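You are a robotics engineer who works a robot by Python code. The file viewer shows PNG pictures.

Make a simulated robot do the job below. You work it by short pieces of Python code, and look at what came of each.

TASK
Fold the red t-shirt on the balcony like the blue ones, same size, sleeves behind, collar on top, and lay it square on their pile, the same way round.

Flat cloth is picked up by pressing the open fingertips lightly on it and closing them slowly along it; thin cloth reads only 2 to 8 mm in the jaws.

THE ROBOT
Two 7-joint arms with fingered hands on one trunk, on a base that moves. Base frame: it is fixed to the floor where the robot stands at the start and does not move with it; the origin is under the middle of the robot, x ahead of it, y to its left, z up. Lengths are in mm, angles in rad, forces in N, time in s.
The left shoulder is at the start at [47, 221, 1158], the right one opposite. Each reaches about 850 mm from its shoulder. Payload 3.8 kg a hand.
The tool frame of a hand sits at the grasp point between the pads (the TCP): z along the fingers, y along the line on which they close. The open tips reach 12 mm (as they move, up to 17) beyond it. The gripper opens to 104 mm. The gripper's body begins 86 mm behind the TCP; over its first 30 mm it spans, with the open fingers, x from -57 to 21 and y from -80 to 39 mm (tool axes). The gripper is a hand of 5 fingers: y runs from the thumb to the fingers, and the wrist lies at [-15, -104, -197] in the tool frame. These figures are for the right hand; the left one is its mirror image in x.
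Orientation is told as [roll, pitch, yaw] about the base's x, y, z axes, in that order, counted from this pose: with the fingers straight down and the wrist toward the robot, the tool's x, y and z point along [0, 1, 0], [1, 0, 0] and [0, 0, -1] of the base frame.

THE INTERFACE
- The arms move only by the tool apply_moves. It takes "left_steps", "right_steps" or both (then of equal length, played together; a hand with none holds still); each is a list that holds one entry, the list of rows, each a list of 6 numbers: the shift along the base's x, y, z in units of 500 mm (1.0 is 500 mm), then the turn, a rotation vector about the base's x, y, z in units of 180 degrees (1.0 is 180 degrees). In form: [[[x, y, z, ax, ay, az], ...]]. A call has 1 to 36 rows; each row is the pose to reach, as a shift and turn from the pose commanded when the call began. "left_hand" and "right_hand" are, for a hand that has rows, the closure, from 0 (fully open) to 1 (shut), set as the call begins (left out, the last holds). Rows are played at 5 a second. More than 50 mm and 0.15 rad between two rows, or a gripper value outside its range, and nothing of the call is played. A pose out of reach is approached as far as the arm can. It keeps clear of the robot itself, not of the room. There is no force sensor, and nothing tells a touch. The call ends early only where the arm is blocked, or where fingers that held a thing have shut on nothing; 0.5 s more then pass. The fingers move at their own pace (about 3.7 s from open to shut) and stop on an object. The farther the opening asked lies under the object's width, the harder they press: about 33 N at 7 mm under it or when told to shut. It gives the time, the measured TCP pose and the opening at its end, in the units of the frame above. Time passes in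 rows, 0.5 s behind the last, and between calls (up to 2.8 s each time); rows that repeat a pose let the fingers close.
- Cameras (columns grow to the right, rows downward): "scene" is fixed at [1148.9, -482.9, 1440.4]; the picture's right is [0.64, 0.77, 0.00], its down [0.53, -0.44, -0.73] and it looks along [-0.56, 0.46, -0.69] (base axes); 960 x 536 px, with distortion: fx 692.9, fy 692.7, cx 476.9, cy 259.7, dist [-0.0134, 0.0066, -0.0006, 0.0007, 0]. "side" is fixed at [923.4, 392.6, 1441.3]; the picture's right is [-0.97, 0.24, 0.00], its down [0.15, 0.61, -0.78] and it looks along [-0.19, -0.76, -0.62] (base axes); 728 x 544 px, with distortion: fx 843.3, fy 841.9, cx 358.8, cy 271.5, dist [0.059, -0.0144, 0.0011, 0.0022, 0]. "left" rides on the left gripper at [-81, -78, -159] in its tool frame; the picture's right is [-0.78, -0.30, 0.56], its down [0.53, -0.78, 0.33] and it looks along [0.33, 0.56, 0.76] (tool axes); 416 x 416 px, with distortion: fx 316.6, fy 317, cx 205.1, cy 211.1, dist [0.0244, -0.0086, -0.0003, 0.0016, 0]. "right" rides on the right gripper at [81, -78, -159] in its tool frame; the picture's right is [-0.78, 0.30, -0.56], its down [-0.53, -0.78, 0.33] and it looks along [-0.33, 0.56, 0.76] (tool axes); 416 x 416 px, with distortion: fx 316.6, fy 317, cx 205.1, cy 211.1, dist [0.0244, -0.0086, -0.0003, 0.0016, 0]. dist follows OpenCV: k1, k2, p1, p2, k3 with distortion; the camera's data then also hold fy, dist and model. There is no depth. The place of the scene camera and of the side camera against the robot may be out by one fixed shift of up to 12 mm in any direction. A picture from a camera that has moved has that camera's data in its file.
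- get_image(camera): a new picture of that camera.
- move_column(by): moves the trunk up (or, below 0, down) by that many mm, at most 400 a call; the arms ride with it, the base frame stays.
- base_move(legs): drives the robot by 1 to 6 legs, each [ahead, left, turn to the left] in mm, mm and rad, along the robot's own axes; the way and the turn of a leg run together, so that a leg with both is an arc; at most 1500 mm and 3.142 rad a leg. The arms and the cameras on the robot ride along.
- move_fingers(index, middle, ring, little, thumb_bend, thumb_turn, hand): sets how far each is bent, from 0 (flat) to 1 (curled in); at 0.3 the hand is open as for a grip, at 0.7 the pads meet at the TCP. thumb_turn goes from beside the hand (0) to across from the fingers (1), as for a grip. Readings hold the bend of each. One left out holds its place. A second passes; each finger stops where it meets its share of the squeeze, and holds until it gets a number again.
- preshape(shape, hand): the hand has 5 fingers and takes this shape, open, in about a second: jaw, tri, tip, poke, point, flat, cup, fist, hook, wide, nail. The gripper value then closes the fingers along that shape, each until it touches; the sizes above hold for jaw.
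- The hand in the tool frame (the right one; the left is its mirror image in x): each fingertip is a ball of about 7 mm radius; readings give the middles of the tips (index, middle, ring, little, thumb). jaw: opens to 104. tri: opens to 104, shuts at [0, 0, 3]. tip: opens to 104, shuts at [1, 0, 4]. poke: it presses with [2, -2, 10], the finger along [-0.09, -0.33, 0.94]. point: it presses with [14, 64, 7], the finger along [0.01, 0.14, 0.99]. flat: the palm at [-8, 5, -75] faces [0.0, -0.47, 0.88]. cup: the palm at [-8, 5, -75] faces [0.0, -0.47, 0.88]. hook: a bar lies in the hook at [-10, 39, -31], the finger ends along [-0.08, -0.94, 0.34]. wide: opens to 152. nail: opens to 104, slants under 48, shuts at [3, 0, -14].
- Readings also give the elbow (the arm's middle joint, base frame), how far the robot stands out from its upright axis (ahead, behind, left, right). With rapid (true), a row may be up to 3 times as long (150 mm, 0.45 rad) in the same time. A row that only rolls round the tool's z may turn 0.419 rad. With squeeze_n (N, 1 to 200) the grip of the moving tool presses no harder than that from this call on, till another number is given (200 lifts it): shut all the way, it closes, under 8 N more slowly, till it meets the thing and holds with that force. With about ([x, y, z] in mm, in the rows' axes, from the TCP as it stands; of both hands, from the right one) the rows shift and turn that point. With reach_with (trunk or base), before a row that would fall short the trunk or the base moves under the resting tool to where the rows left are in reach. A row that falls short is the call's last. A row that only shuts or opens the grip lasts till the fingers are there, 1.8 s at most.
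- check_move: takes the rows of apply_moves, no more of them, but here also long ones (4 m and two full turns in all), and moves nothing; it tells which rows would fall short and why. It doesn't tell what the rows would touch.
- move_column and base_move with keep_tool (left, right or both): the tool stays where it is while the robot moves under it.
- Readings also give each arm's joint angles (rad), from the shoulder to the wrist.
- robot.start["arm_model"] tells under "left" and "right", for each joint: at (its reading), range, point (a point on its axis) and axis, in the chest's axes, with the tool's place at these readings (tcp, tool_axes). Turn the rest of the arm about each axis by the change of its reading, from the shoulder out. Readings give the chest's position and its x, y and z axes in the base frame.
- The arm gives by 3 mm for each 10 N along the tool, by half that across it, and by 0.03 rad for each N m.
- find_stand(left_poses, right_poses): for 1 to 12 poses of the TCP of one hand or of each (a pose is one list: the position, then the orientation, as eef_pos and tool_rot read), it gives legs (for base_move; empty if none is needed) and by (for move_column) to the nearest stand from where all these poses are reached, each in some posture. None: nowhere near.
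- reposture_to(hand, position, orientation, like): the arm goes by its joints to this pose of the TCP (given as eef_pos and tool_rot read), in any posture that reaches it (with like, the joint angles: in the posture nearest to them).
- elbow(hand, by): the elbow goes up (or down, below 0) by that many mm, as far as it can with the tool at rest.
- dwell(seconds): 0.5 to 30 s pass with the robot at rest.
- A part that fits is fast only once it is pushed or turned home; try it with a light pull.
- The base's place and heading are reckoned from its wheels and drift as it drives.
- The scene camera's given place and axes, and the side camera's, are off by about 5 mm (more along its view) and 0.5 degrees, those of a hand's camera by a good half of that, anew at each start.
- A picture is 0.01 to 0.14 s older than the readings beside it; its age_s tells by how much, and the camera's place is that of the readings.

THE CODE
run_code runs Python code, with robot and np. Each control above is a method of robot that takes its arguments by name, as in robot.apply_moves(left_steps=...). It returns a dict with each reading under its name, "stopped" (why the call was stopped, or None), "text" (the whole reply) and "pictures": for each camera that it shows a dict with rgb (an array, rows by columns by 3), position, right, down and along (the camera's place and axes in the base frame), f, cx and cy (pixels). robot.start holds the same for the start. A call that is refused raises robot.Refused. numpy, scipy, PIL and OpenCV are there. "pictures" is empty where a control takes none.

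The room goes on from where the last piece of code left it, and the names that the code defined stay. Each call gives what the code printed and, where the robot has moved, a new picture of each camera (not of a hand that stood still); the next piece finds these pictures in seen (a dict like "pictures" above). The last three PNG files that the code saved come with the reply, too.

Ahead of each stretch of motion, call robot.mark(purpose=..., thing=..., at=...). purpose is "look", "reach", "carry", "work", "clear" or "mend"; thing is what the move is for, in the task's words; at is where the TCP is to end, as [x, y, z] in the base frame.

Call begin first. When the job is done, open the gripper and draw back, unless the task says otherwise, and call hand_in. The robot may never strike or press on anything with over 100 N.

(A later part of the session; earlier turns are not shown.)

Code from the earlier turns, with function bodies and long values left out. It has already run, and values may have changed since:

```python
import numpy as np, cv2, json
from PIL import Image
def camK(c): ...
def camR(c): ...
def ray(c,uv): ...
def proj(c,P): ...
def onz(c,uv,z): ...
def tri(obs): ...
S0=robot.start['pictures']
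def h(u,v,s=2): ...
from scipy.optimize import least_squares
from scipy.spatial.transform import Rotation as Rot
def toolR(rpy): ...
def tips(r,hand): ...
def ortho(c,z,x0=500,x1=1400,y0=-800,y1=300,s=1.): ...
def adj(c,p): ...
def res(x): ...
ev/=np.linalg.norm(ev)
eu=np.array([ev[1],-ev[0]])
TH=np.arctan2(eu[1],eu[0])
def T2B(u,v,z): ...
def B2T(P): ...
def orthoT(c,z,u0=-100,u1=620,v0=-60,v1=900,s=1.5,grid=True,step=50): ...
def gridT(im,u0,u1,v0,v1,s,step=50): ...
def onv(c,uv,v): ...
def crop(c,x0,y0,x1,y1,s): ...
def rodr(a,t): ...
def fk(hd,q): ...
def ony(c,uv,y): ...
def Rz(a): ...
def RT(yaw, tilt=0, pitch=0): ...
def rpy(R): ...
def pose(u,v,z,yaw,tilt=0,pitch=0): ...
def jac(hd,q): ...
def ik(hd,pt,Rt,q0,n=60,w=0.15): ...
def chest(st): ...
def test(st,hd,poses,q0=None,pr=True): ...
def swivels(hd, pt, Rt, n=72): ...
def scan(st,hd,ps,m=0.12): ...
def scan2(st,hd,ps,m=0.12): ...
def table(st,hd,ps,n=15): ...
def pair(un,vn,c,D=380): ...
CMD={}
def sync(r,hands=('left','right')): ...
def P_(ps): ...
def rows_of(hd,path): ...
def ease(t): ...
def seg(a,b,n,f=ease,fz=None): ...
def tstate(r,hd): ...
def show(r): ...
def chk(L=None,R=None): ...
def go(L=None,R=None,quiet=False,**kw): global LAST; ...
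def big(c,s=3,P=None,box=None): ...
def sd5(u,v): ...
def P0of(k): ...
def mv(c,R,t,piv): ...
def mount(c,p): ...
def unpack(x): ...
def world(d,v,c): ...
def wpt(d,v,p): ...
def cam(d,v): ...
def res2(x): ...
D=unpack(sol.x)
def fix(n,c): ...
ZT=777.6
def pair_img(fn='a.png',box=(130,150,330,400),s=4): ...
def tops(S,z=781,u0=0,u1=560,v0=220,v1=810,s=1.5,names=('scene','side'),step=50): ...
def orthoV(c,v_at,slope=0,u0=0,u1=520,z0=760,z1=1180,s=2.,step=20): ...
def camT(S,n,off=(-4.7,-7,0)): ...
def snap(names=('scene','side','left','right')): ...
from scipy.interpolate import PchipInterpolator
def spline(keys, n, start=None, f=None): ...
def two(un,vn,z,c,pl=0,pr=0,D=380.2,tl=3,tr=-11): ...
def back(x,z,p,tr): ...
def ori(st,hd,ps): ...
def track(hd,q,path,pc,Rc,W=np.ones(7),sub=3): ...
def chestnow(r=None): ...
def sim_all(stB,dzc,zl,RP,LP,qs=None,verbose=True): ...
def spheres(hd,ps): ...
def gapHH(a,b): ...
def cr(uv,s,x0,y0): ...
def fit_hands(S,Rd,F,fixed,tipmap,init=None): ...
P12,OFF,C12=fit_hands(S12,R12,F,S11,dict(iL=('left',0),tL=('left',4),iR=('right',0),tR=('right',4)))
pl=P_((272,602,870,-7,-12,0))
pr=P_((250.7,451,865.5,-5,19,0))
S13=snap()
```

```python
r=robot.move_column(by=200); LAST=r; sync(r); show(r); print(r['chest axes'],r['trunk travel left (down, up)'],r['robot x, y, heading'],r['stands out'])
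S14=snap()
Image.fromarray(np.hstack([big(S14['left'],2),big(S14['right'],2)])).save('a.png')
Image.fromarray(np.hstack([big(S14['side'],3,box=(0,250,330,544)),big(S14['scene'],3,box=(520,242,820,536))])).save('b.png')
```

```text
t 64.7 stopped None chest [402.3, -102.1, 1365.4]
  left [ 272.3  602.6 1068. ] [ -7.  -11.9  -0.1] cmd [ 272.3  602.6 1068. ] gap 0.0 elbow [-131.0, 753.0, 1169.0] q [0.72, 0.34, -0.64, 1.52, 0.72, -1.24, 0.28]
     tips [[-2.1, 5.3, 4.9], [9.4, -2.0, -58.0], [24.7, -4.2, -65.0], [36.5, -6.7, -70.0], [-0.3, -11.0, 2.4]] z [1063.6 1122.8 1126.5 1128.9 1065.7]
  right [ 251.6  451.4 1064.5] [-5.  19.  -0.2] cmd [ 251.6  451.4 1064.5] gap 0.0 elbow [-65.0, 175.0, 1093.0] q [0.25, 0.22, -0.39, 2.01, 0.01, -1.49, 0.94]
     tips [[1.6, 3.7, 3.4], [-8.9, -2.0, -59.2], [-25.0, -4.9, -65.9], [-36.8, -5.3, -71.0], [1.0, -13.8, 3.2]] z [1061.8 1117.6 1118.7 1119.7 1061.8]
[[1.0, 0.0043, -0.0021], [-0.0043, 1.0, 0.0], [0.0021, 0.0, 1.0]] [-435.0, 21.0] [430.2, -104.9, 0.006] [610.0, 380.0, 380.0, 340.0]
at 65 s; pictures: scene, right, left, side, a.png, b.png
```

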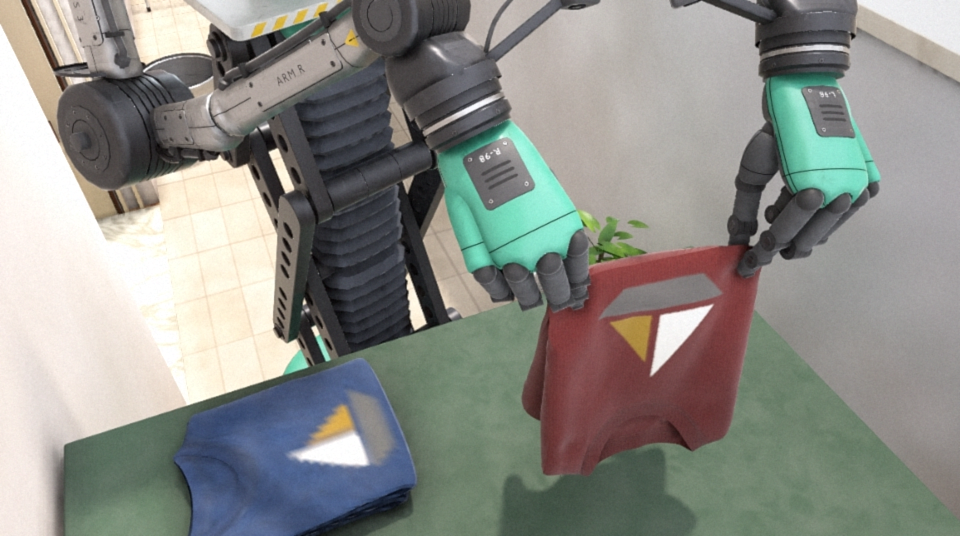

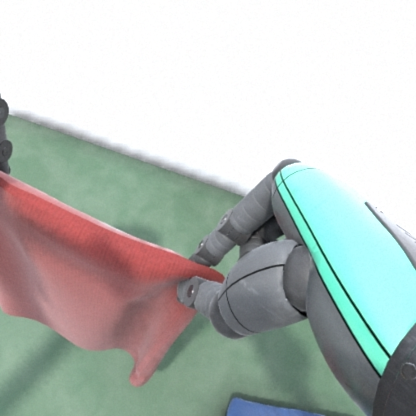

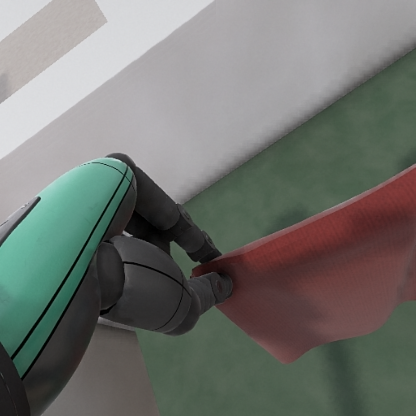

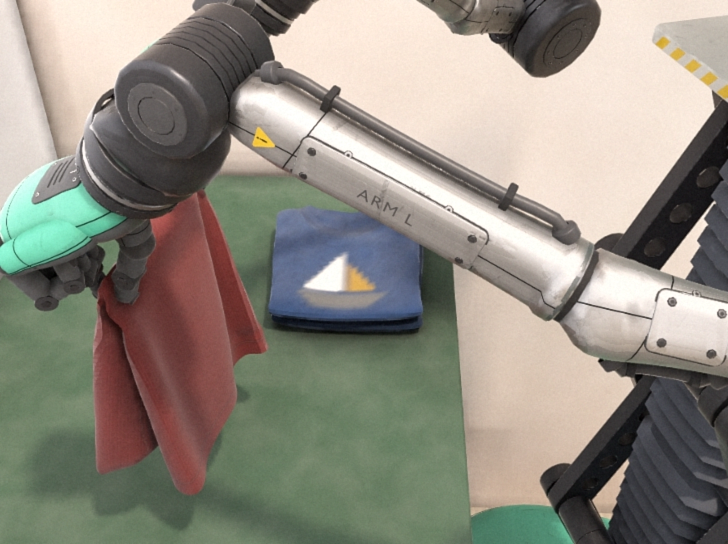

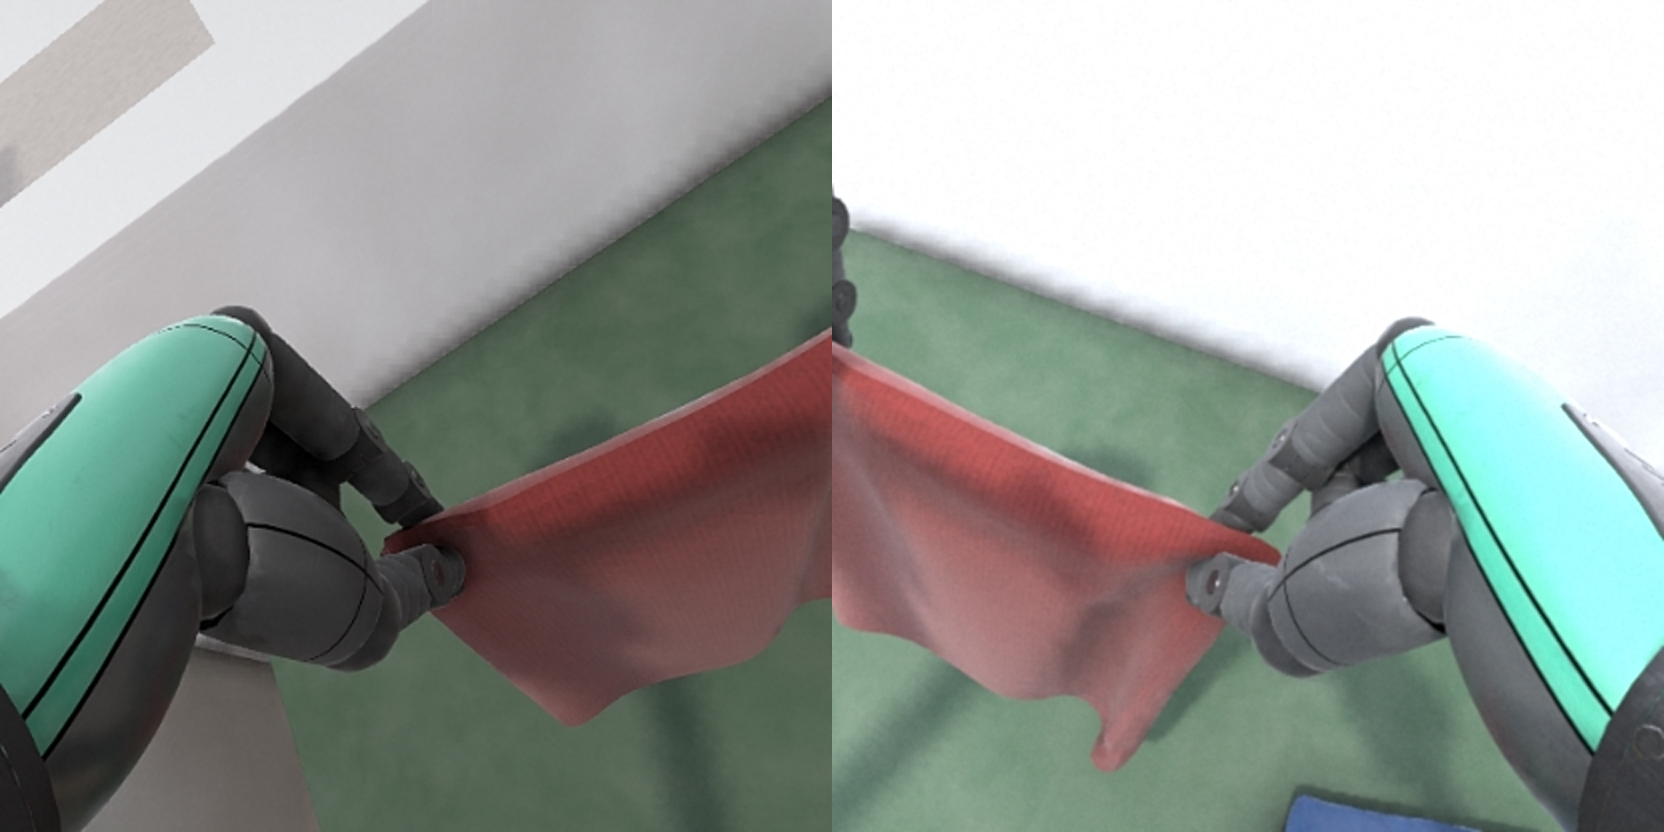

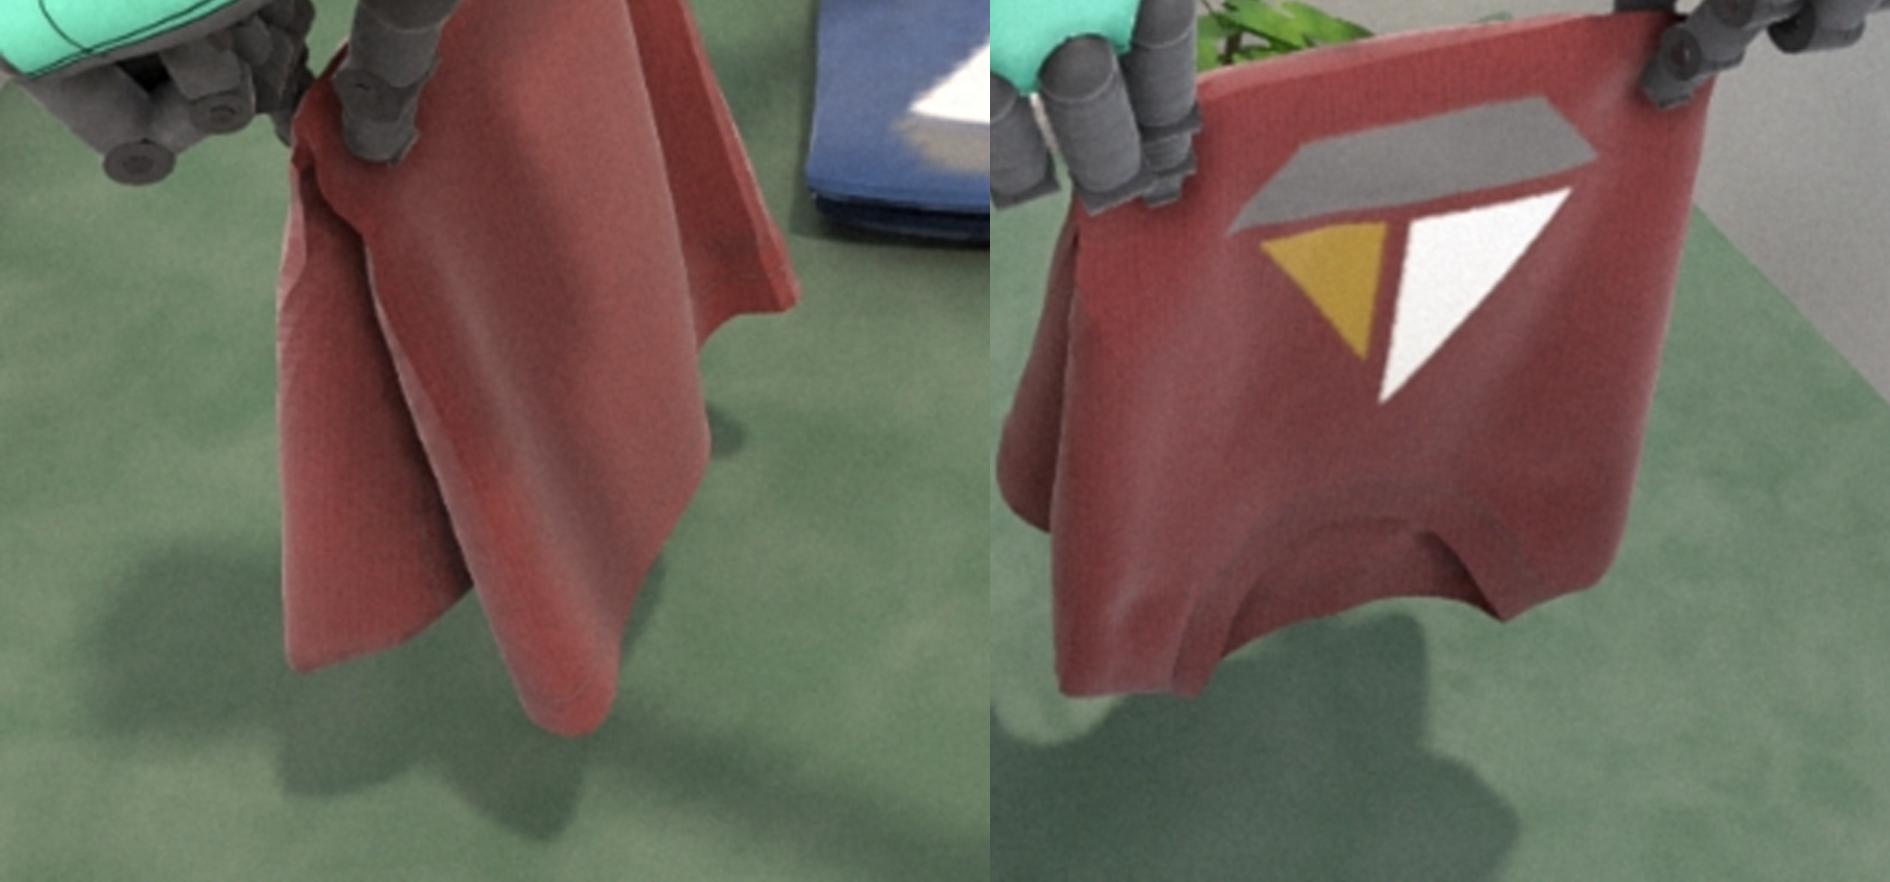

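```python
def camO(S,n):
    c=fix(n,S[n])
    if n in OFF: o=OFF[n]; c['position']=c['position']+np.r_[o[0]*eu+o[1]*ev,o[2]]
    return c
S15=snap()
for k,o in dict(hemL=[('side',(188,494)),('left',(289,362))],hemR=[('side',(265,351)),('right',(138,385))],shL=[('side',(100,472)),('scene',(722,436))],hemMid=[('side',(236,402)),('left',(378,328))]).items():
    P,e=tri([(camO(S14,n),uv) for n,uv in o]); print(k,B2T(P),np.round(e,1))
for hd in('left','right'): print(hd,B2T(LAST[hd+'_eef_pos'])+OFF[hd])
Image.fromarray(np.hstack([big(S15['side'],3,box=(0,250,330,544)),big(S15['scene'],3,box=(480,242,780,536))])).save('b.png')
pcH=np.array([402.3-430.2,0.4,1365.4]); RcH=Rot.from_euler('y',-0.002).as_matrix()
def chest(st):
    u,v,hdg,dz=st; Rb=Rz(TH+np.radians(hdg)); return T2B(u,v,dz)+Rb@pcH, Rb@RcH
print('robot now',B2T([430.2,-104.9,0]))
print(' '*41+'-.5  0    .5   1    1.5  2')
for st in [(-260,475,-25,0),(-260,470,-32,0),(-240,470,-25,0)]:
    print(st)
    for ps in [(68,75,1040,-75,25,-25),(68,75,1040,-78,22,-40),(64,200,960,-78,22,-30),(60,328,842,-82,20,-15)]: print('  R',scan2(st,'right',ps))
    for ps in [(210,80,1040,-90,-8,-25),(210,80,1040,-90,-8,-40),(201,328,842,-88,-10,-15)]: print('  L',scan2(st,'left',ps))
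```

```text
hemL [230.9 605.5 858.3] [5.5 5.5]
hemR [192.8 448.8 869.5] [0.9 0.9]
shL [308.9 596.4 870.7] [0.4 0.4]
hemMid [212.3 508.8 862.8] [0.2 0.2]
left [ 264.4  590.6 1066.6]
right [ 249.5  448.  1066.8]
robot now [-246.7  400.8    0. ]
                                         -.5  0    .5   1    1.5  2
(-260, 475, -25, 0)
  R (68, 75, 1040, -75, 25, -25)         .01234444444433WWWWWWWWWWW... minv 4
  R (68, 75, 1040, -78, 22, -40)         0122345543322110............. minv 36
  R (64, 200, 960, -78, 22, -30)         1223443322100................ minv 104
  R (60, 328, 842, -82, 20, -15)         1122333322211111110.......... minv 208
  L (210, 80, 1040, -90, -8, -25)        ...00111222233333334320....12 minv 468
  L (210, 80, 1040, -90, -8, -40)        ..0011222333344431....0234321 minv 483
  L (201, 328, 842, -88, -10, -15)       11223345556677888876431....11 minv 559
(-260, 470, -32, 0)
  R (68, 75, 1040, -75, 25, -25)         .11234555554433WWWWWWWWWWWW.. minv 15
  R (68, 75, 1040, -78, 22, -40)         01123445443321110W.......W0.. minv 48
  R (64, 200, 960, -78, 22, -30)         112334433211100.............. minv 115
  R (60, 328, 842, -82, 20, -15)         011222333222221111100........ minv 220
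  L (210, 80, 1040, -90, -8, -25)        .0011223344455566666531...122 minv 454
  L (210, 80, 1040, -90, -8, -40)        .011223344555665420...2454321 minv 472
  L (201, 328, 842, -88, -10, -15)       12233445667788999986531...022 minv 544
(-240, 470, -25, 0)
  R (68, 75, 1040, -75, 25, -25)         .1223333333333WWWWWWWWWWWW... minv -5
  R (68, 75, 1040, -78, 22, -40)         012344554332110.............. minv 27
  R (64, 200, 960, -78, 22, -30)         123344322110..............00. minv 96
  R (60, 328, 842, -82, 20, -15)         122333322211111110.......0... minv 199
  L (210, 80, 1040, -90, -8, -25)        ...00112223334444444431...022 minv 464
  L (210, 80, 1040, -90, -8, -40)        ..0011223334444532....1354321 minv 481
  L (201, 328, 842, -88, -10, -15)       11223345566778889986531...021 minv 556
at 65 s; pictures: b.png
```

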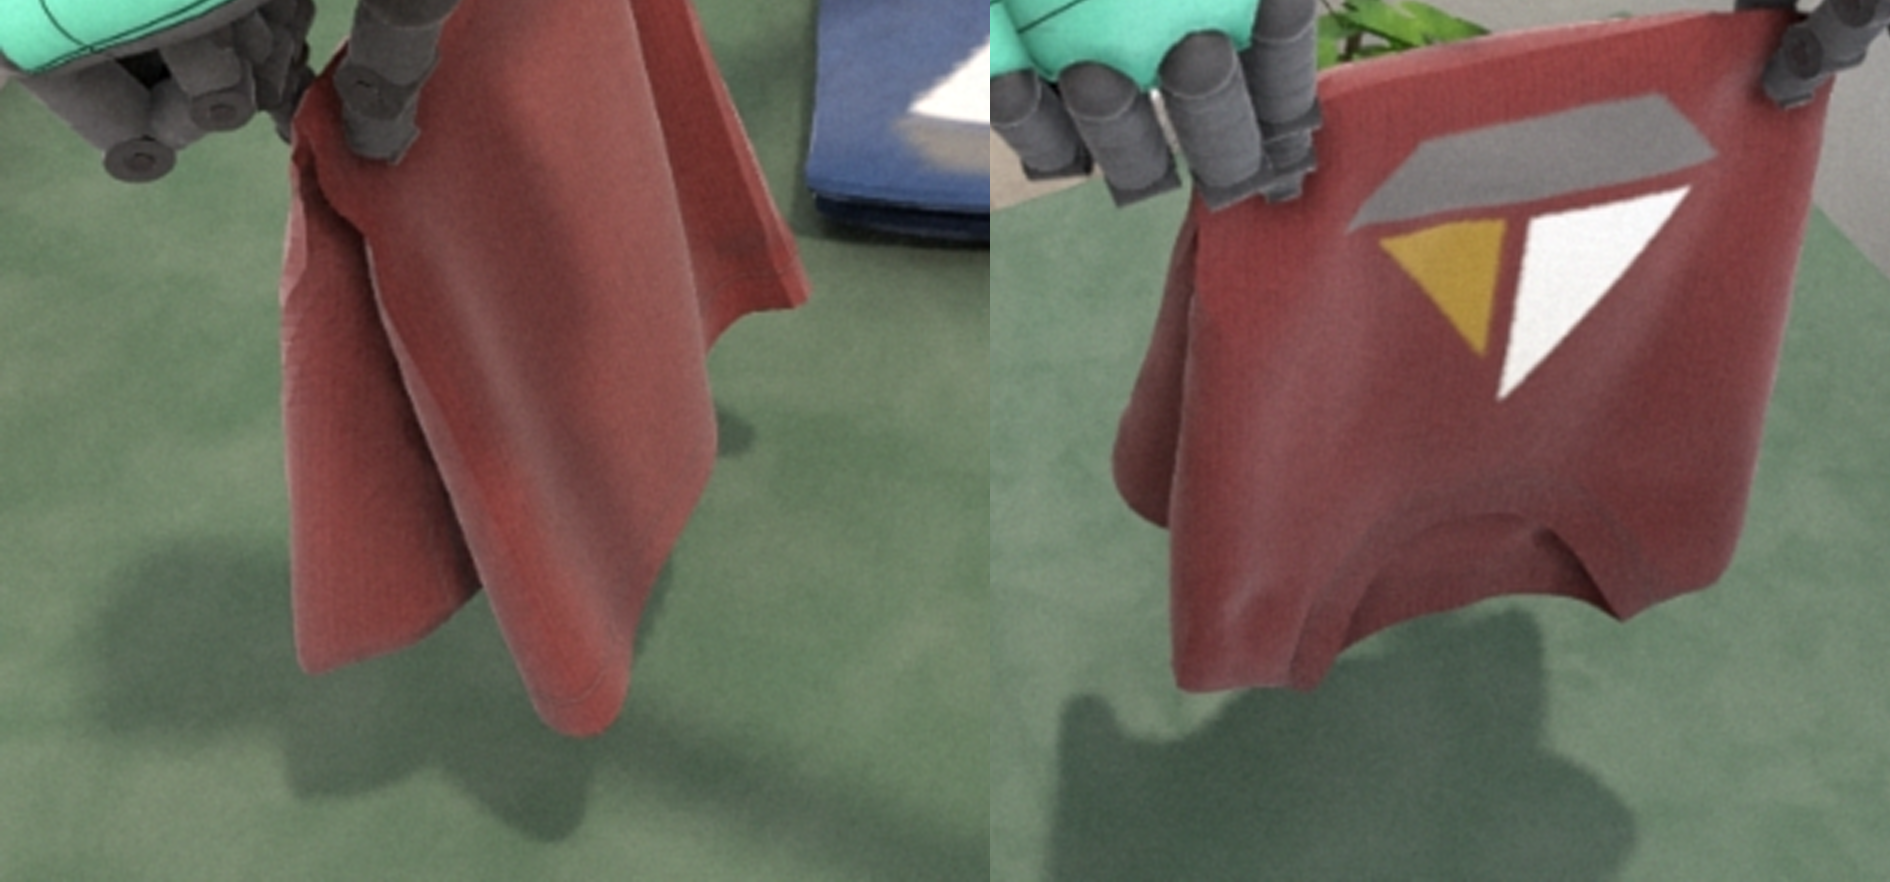

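```python
DH=float(np.linalg.norm((np.array(LAST['left_eef_pos'])-np.array(LAST['right_eef_pos']))[:2])); print('told spacing',DH)
CP=-87.5
def duo(vc,z,p,offL=(0,0,0),offR=(0,0,0),yr=-79,tr=22,D=143.4,uc=None):
    uc=124.5+(310-vc)*0.0436 if uc is None else uc
    d=np.array([np.cos(np.radians(CP+90)),np.sin(np.radians(CP+90))])*D/2
    return (uc+d[0]-offL[0],vc+d[1]-offL[1],z-offL[2],CP-1,-11,p),(uc-d[0]-offR[0],vc-d[1]-offR[1],z-offR[2],yr,tr,p)
KK=[(68,1055,-32),(66,1012,-32),(140,1003,-30),(230,925,-25),(308,850,-20)]
for st in [(-260,470,-28,0),(-286,461,-28,0)]:
    pc,Rc=chest(st); print(st)
    for i,hd in enumerate(('left','right')):
        q=np.array(LAST[hd+'_joint angles']); p,R,P,_=fk(hd,q); cur=(pc+Rc@p,Rc@R); print(' ',hd,'after turn',B2T(cur[0]).round(),'el',B2T(pc+Rc@P[3]).round())
        W=[duo(*k)[i] for k in KK]; path=seg(cur,P_(W[0]),12)
        for x,y in zip(W,W[1:]): path+=seg(P_(x),P_(y),4,f=lambda t:t)
        o=track(hd,q,path,pc,Rc)
        for j in [5,11,15,19,23,27]: print('    ',j,'el',o[j][1].round(),'marg %.2f j%d err %.1f'%(o[j][2].min(),o[j][2].argmin()+1,o[j][3]),o[j][0].round(2).tolist())
a,b=duo(*KK[0]); print(gapHH(P_(a),P_(b)),[min(B2T(p)[1]-r for p,r in zip(*spheres(hd,P_(x)))) for hd,x in(('left',a),('right',b))])
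```

```text
told spacing 152.54487864231953
(-260, 470, -28, 0)
  left after turn [ 249.  243. 1071.] el [  71.  635. 1169.]
     5 el [  57.  599. 1162.] marg 0.60 j2 err 0.0 [0.71, 0.2, -0.66, 1.33, 0.91, -0.91, -0.11]
     11 el [  40.  528. 1181.] marg 0.36 j2 err 0.0 [0.8, -0.04, -0.59, 0.88, 1.38, -0.75, -0.91]
     15 el [  32.  512. 1185.] marg 0.29 j2 err 0.0 [0.81, -0.11, -0.54, 0.68, 1.47, -0.73, -1.13]
     19 el [  29.  588. 1141.] marg 0.52 j2 err 0.0 [0.61, 0.12, -0.57, 1.09, 1.4, -0.79, -0.93]
     23 el [  12.  646. 1119.] marg 0.66 j2 err 0.0 [0.44, 0.26, -0.54, 1.16, 1.46, -0.84, -1.06]
     27 el [  -0.  676. 1111.] marg 0.73 j2 err 0.0 [0.35, 0.33, -0.49, 1.08, 1.54, -0.88, -1.25]
  right after turn [ 128.  150. 1067.] el [-292.  179. 1094.]
     5 el [-334.  195. 1083.] marg 0.42 j4 err 0.0 [0.09, 0.24, -0.47, 2.09, -0.49, -1.44, 1.26]
     11 el [-347.  209. 1079.] marg 0.52 j6 err 0.0 [0.03, 0.23, -0.54, 1.99, -0.96, -1.49, 1.61]
     15 el [-354.  211. 1078.] marg 0.58 j6 err 0.0 [0.0, 0.23, -0.55, 1.88, -0.99, -1.43, 1.73]
     19 el [-354.  244. 1073.] marg 0.49 j6 err 0.0 [-0.04, 0.14, -0.68, 1.88, -1.09, -1.52, 1.76]
     23 el [-352.  284. 1073.] marg 0.43 j2 err 0.0 [-0.09, 0.03, -0.81, 1.65, -1.17, -1.51, 1.97]
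     27 el [-333.  320. 1077.] marg 0.29 j2 err 0.0 [-0.09, -0.11, -0.89, 1.34, -1.19, -1.46, 2.19]
(-286, 461, -28, 0)
  left after turn [ 223.  234. 1071.] el [  45.  626. 1169.]
     5 el [  34.  589. 1166.] marg 0.61 j2 err 0.0 [0.73, 0.21, -0.65, 1.29, 0.94, -0.91, -0.15]
     11 el [  22.  512. 1195.] marg 0.34 j2 err 0.0 [0.86, -0.06, -0.53, 0.76, 1.43, -0.79, -1.01]
     15 el [  17.  491. 1208.] marg 0.27 j2 err 0.0 [0.9, -0.14, -0.46, 0.5, 1.53, -0.78, -1.27]
     19 el [  12.  572. 1150.] marg 0.51 j2 err 0.0 [0.66, 0.11, -0.52, 0.99, 1.44, -0.84, -1.01]
     23 el [  -4.  627. 1126.] marg 0.65 j2 err 0.0 [0.49, 0.24, -0.48, 1.06, 1.49, -0.9, -1.13]
     27 el [ -14.  654. 1118.] marg 0.71 j2 err 0.0 [0.41, 0.31, -0.44, 0.96, 1.55, -0.94, -1.32]
  right after turn [ 102.  141. 1067.] el [-318.  170. 1094.]
     5 el [-347.  187. 1083.] marg 0.47 j4 err 0.0 [0.13, 0.22, -0.49, 2.05, -0.5, -1.44, 1.27]
     11 el [-347.  203. 1080.] marg 0.50 j6 err 0.0 [0.11, 0.18, -0.58, 1.9, -0.97, -1.51, 1.62]
     15 el [-354.  204. 1079.] marg 0.56 j6 err 0.0 [0.08, 0.19, -0.59, 1.79, -0.99, -1.45, 1.74]
     19 el [-352.  238. 1074.] marg 0.47 j6 err 0.0 [0.04, 0.09, -0.71, 1.79, -1.09, -1.53, 1.77]
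     23 el [-350.  280. 1074.] marg 0.37 j2 err 0.0 [-0.01, -0.03, -0.83, 1.55, -1.15, -1.53, 1.98]
     27 el [-330.  317. 1082.] marg 0.23 j2 err 0.0 [-0.01, -0.17, -0.9, 1.22, -1.16, -1.47, 2.21]
20.412207713900045 [np.float64(35.7741905143181), np.float64(28.76214603659661)]
at 65 s; pictures: none, as the robot has not moved
```

```python
robot.mark(purpose='carry',thing='folded red t-shirt to the blue pile',at=[float(a) for a in T2B(205,70,1050)])
r=robot.base_move(legs=[[-16.0,69.0,-0.785]]); LAST=r; sync(r); show(r); print(r['robot x, y, heading'],B2T(r['robot x, y, heading'][:2]+[0]),np.degrees(r['robot x, y, heading'][2]-TH),r['stands out'])
```

```text
t 67.8 stopped None chest [422.5, -12.9, 1365.5]
  left [ 247.5  235.7 1069.2] [-53.  -11.9  -0.1] cmd [ 247.5  235.7 1069.2] gap 0.0 elbow [77.0, 631.0, 1169.0] q [0.72, 0.33, -0.64, 1.52, 0.72, -1.24, 0.28]
     tips [[-1.2, 4.7, 3.7], [9.4, -2.0, -58.0], [24.7, -4.2, -65.0], [36.5, -6.7, -70.0], [-4.3, -12.1, 3.6]] z [1065.8 1124.  1127.7 1130.1 1066.5]
  right [ 124.1  146.2 1065.6] [-51.2  19.   -0.2] cmd [ 124.1  146.2 1065.6] gap 0.0 elbow [-294.0, 183.0, 1093.0] q [0.25, 0.22, -0.39, 2.02, 0.02, -1.5, 0.94]
     tips [[1.6, 3.7, 3.4], [-8.9, -2.0, -59.2], [-25.0, -4.9, -65.9], [-36.8, -5.3, -71.0], [-1.3, -12.8, 3.2]] z [1062.9 1118.7 1119.7 1120.7 1062.1]
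[444.8, -35.5, -0.801] [-252.7  471.5    0. ] -29.10254868948714 [610.0, 370.0, 380.0, 330.0]
at 68 s; pictures: scene, right, left, side
```

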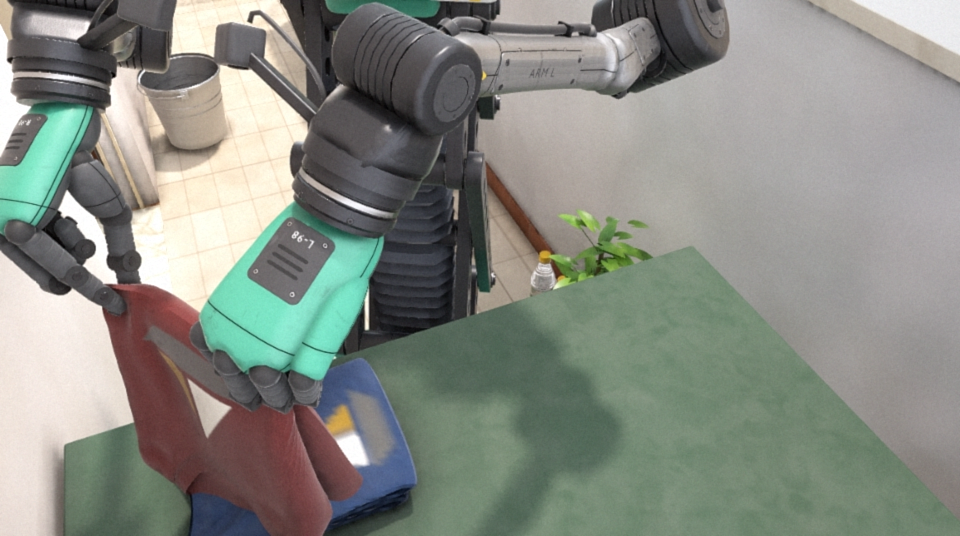

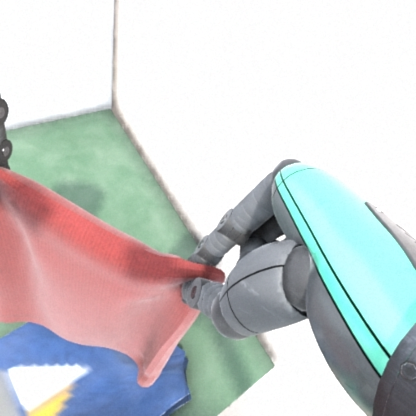

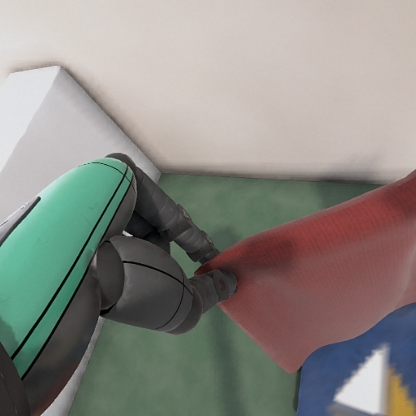

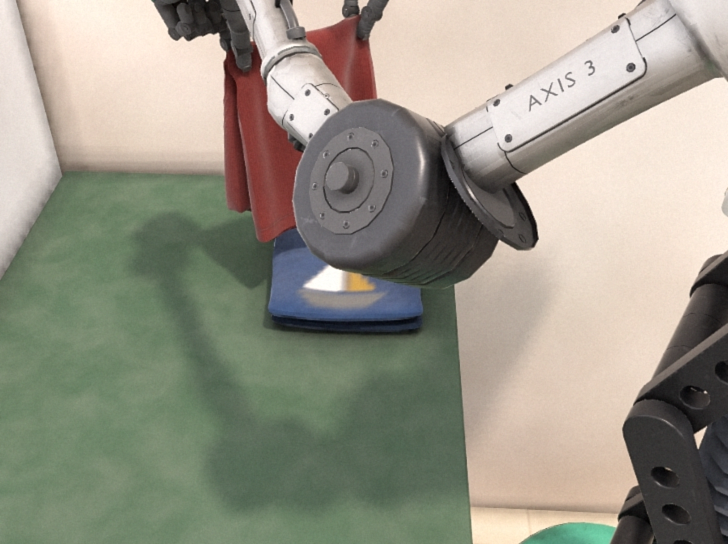

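```python
S16=snap(); R16=LAST
Image.fromarray(np.hstack([big(fix('scene',S16['scene']),4,np.vstack([tips(R16,'right')[[0,4]],tips(R16,'left')[[0,4]]]),box=(50,200,290,420)),big(fix('side',S16['side']),4,np.vstack([tips(R16,'right')[[0,4]],tips(R16,'left')[[0,4]]]),box=(190,0,410,220))])).save('a.png')
Image.fromarray(np.hstack([big(S16['left'],6,box=(150,200,300,340)),big(S16['right'],6,box=(120,200,270,340))])).save('b.png')
Image.fromarray(np.hstack([orthoT(fix(n,S16[n]),ZT,-50,600,-60,380,1.5) for n in('left','right')])).save('c.png')
```

```text
at 69 s; pictures: a.png, b.png, c.png
```

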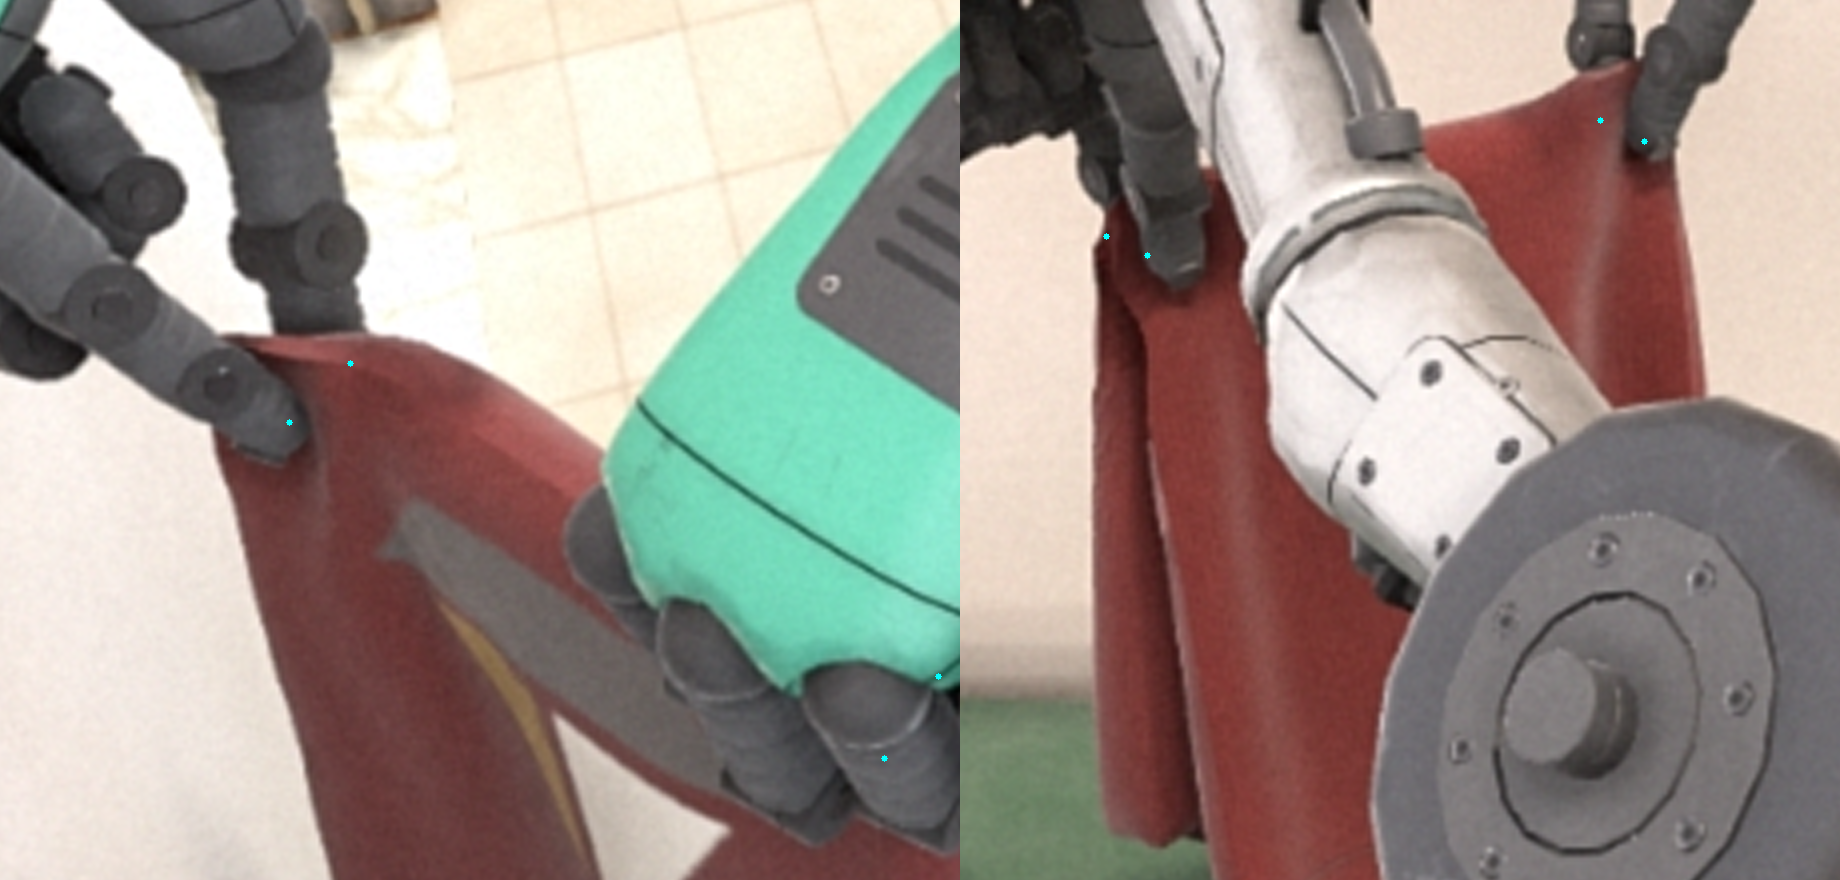

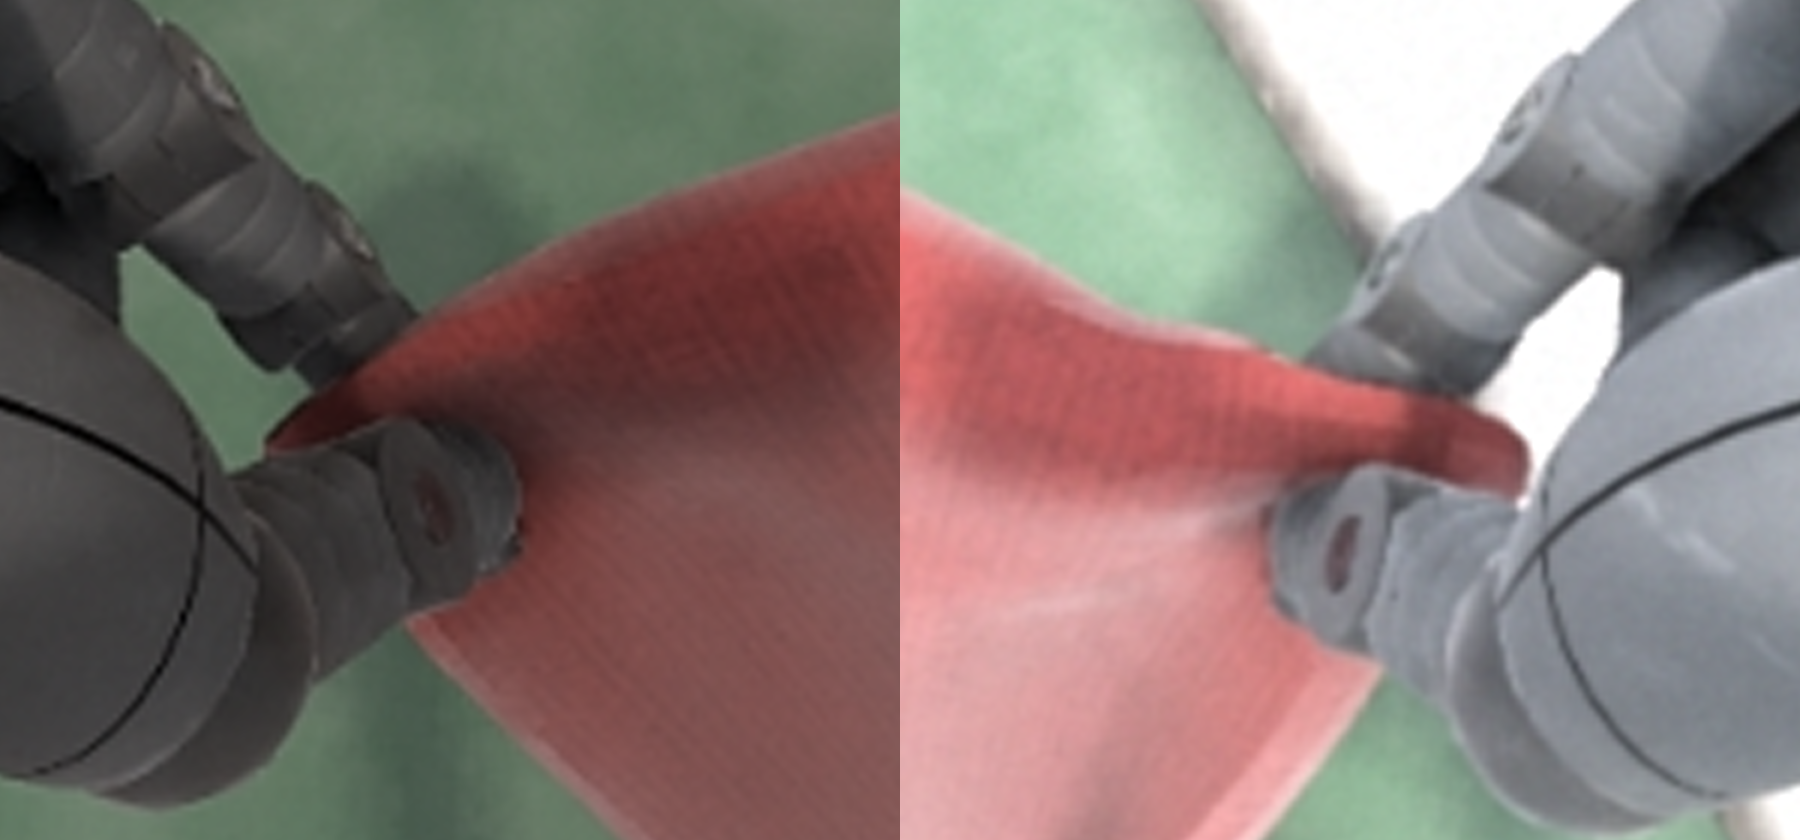

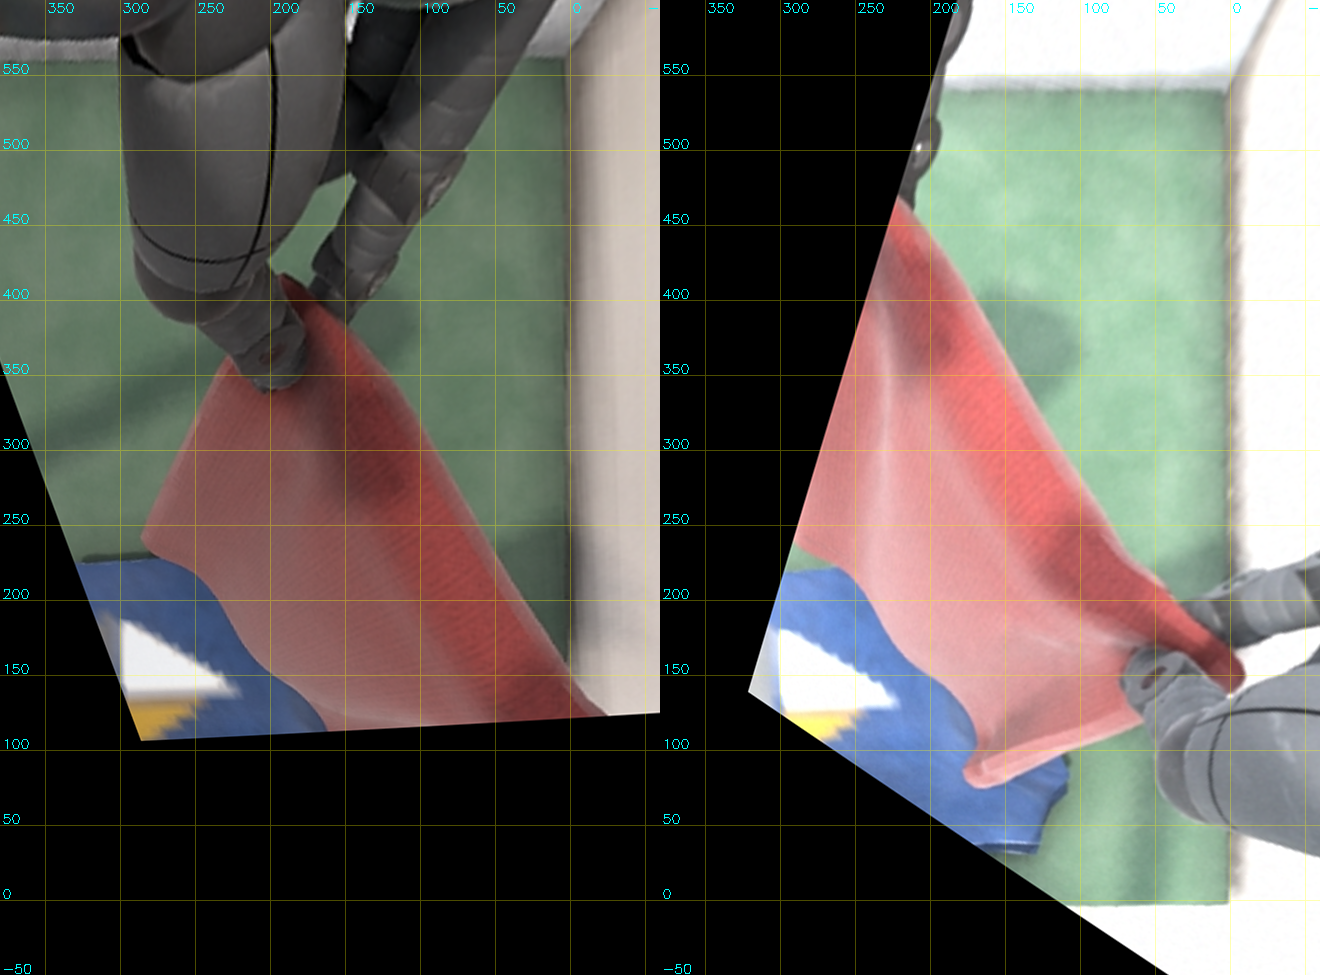

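```python
PB=D['P']
cS=fix('side',S0['side']); tabFR=onz(cS,h(125,343),ZT); print(B2T(tabFR))
def fit_one(hd,S,Rd,obs,tipobs):
    piv=np.array(Rd[hd+'_eef_pos'])
    def res(e):
        R=Rot.from_rotvec(e[3:]).as_matrix(); c=mv(fix(hd,S[hd]),R,e[:3],piv); T=piv+e[:3]+(tips(Rd,hd)-piv)@R.T
        r=list(e/[10,10,3,.006,.006,.012])
        for P,uv,s in obs: r+=list((proj(c,P)[0]-uv)/s)
        for n,i,uv in tipobs: r+=list((proj(fix(n,S[n]),T[i])[0]-uv)/2)
        return np.array(r)
    s=least_squares(res,np.zeros(6),x_scale='jac',loss='soft_l1'); e=s.x
    o=np.array([e[:2]@eu,e[:2]@ev,e[2]]); print(hd,o,np.degrees(e[3:]),s.cost); return o
Image.fromarray(np.hstack([big(fix('left',S16['left']),2,[PB['bl_tip'],PB['bl_w'],tabFR]),big(fix('right',S16['right']),2,[PB['bl_tip'],PB['bl_w'],PB['bl_sh'],PB['bl_col'],PB['tabR'],tabFR])])).save('a.png')
OFF['left']=fit_one('left',S16,R16,[(PB['bl_tip'],(386,345),2),(PB['bl_w'],(334,397),2),(tabFR,(161,173),2)],[('side',4,cr((1172-960,250),4,190,0))])
OFF['right']=fit_one('right',S16,R16,[(PB['bl_tip'],(88,367),2),(PB['bl_w'],(7,370),2),(PB['tabR'],(274,365),1),(tabFR,(112,107),2)],[('side',4,cr((1650-960,128),4,190,0)),('scene',0,cr((272,428),4,50,200))])
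tl=B2T(R16['left_eef_pos'])+OFF['left']; tr_=B2T(R16['right_eef_pos'])+OFF['right']; print(tl,tr_,np.linalg.norm(tl-tr_))
```

```text
[553.5  -0.9 777.6]
left [-7.7 -4.8 -0.1] [-0.1  0.3  0. ] 2.310706910800034
right [-0.2 -3.4  1. ] [-0.2 -0.   0. ] 3.7922742259515805
[ 239.9  230.8 1069.1] [ 124.   142.8 1066.6] 145.57624185610916
at 69 s; pictures: a.png
```

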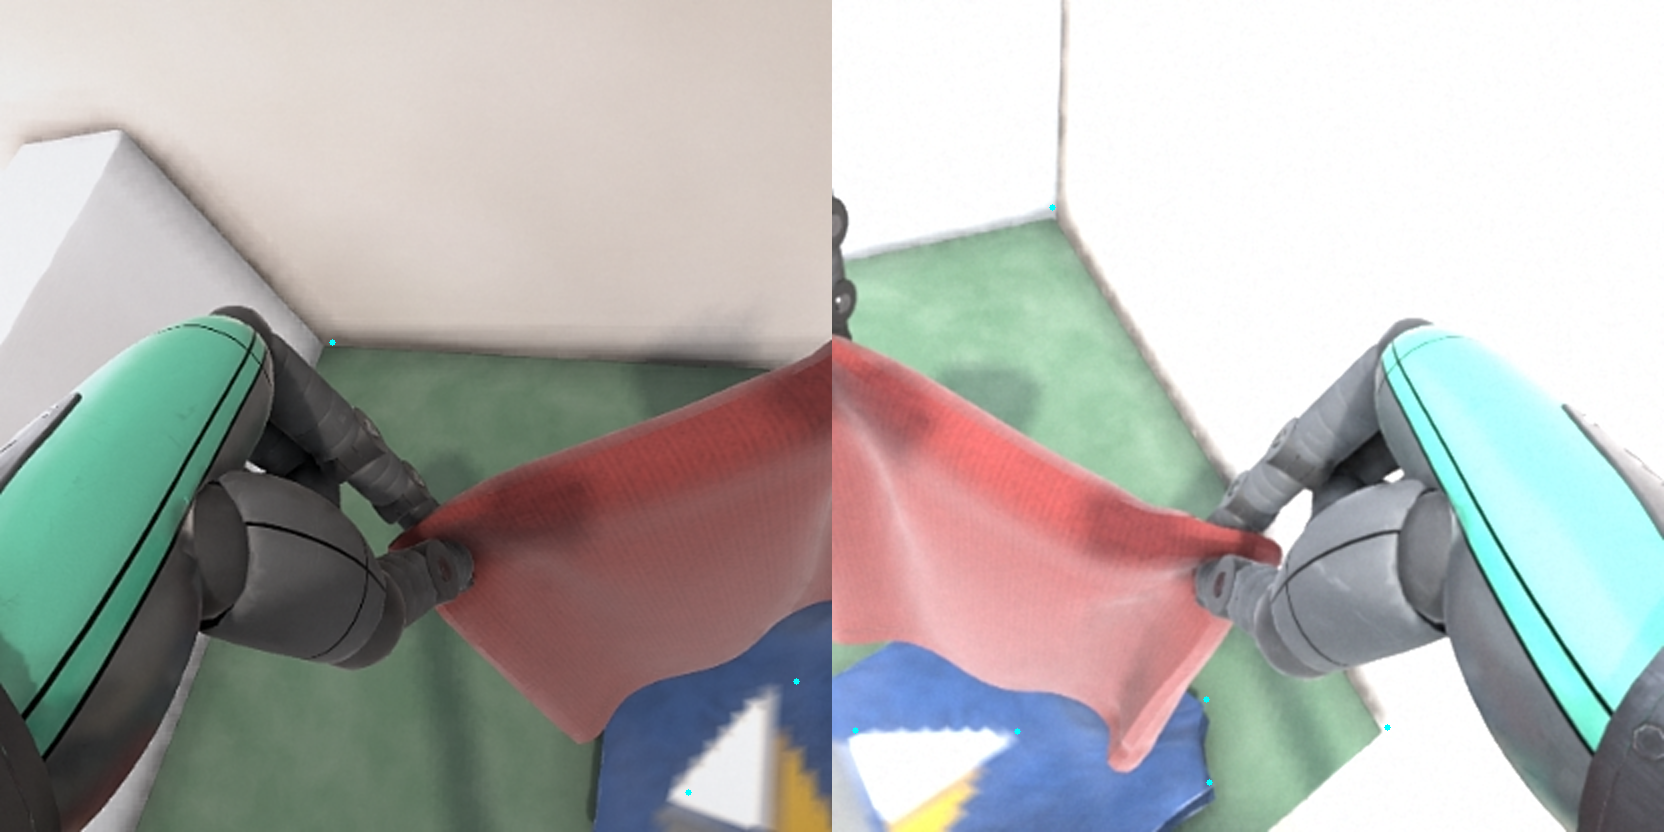

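```python
def duo2(uc,vc,z,ang,yl,yr,tl,tr,p,D=144.5):
    d=np.array([np.cos(np.radians(ang)),np.sin(np.radians(ang))])*D/2; oL,oR=OFF['left'],OFF['right']
    return P_((uc+d[0]-oL[0],vc+d[1]-oL[1],z-oL[2],yl,tl,p)),P_((uc-d[0]-oR[0],vc-d[1]-oR[1],z-oR[2],yr,tr,p))
def duopath(keys,n,f=None):
    t=np.array([k[0] for k in keys],float); sp=PchipInterpolator(t,np.array([k[1] for k in keys],float))
    o=[duo2(*sp(t[0]+(t[-1]-t[0])*(f(i/n) if f else i/n))) for i in range(1,n+1)]
    return [a for a,b in o],[b for a,b in o]
def ucl(v): return 124.5+(310-v)*0.0436
def kp(v,z,p,yr=-80,tr=21): return (ucl(v),v,z,2.5,-88.5,yr,-11.5,tr,p)
L,R=duopath([(0,(182,186.8,1067.8,37.2,-53,-51.2,-11.9,19,0)),(1,kp(72,1050,-30))],14,f=ease)
print([round(gapHH(a,b)) for a,b in zip(L,R)])
pc,Rc=chestnow(); o=track('right',LAST['right_joint angles'],R,pc,Rc); print([t[1][1].round() for t in o])
rr=robot.check_move(left_steps=rows_of('left',L),right_steps=rows_of('right',R)); print(rr['text'])
if rr['text'].startswith('every row'):
    r=go(L,R); S17=snap(); R17=r
    Image.fromarray(np.hstack([big(S17['left'],2),big(S17['right'],2)])).save('a.png')
```

```text
[36, 36, 35, 35, 35, 34, 33, 32, 31, 30, 29, 28, 27, 27]
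[np.float64(183.0), np.float64(184.0), np.float64(186.0), np.float64(190.0), np.float64(193.0), np.float64(198.0), np.float64(203.0), np.float64(207.0), np.float64(211.0), np.float64(215.0), np.float64(217.0), np.float64(219.0), np.float64(220.0), np.float64(221.0)]
every row is in reach
left fingertips at the last pose, as now bent (base frame): [[776.0, -551.0, 1050.0], [805.0, -520.0, 1098.0], [823.0, -520.0, 1099.0], [836.0, -519.0, 1100.0], [776.0, -535.0, 1043.0]]
right fingertips at the last pose, as now bent (base frame): [[633.0, -514.0, 1048.0], [609.0, -474.0, 1092.0], [593.0, -467.0, 1091.0], [581.0, -462.0, 1090.0], [634.0, -499.0, 1039.0]]
t 72.9 stopped None chest [422.5, -12.7, 1365.3]
  left [ 214.1   80.5 1050.9] [-88.6 -11.4 -29.9] cmd [ 214.7   80.  1050.1] gap 0.0 elbow [55.0, 538.0, 1184.0] q [0.82, 0.01, -0.65, 0.89, 1.41, -0.75, -0.85]
     tips [[-0.6, 6.2, 5.0], [9.4, -2.0, -58.0], [24.7, -4.2, -65.0], [36.5, -6.7, -70.0], [-7.0, -9.6, 1.9]] z [1049.8 1097.4 1099.2 1099.9 1046. ]
  right [  63.1   73.2 1049.1] [-80.   20.8 -29.7] cmd [  62.9   72.3 1049. ] gap 0.0 elbow [-344.0, 214.0, 1079.0] q [0.05, 0.22, -0.56, 1.98, -0.93, -1.52, 1.59]
     tips [[1.8, 5.9, 5.5], [-8.9, -2.0, -59.2], [-25.0, -4.9, -65.9], [-36.8, -5.3, -71.0], [-4.0, -10.3, 2.3]] z [1048.  1093.1 1091.5 1091.2 1041. ]
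at 73 s; pictures: scene, right, left, side, a.png
```

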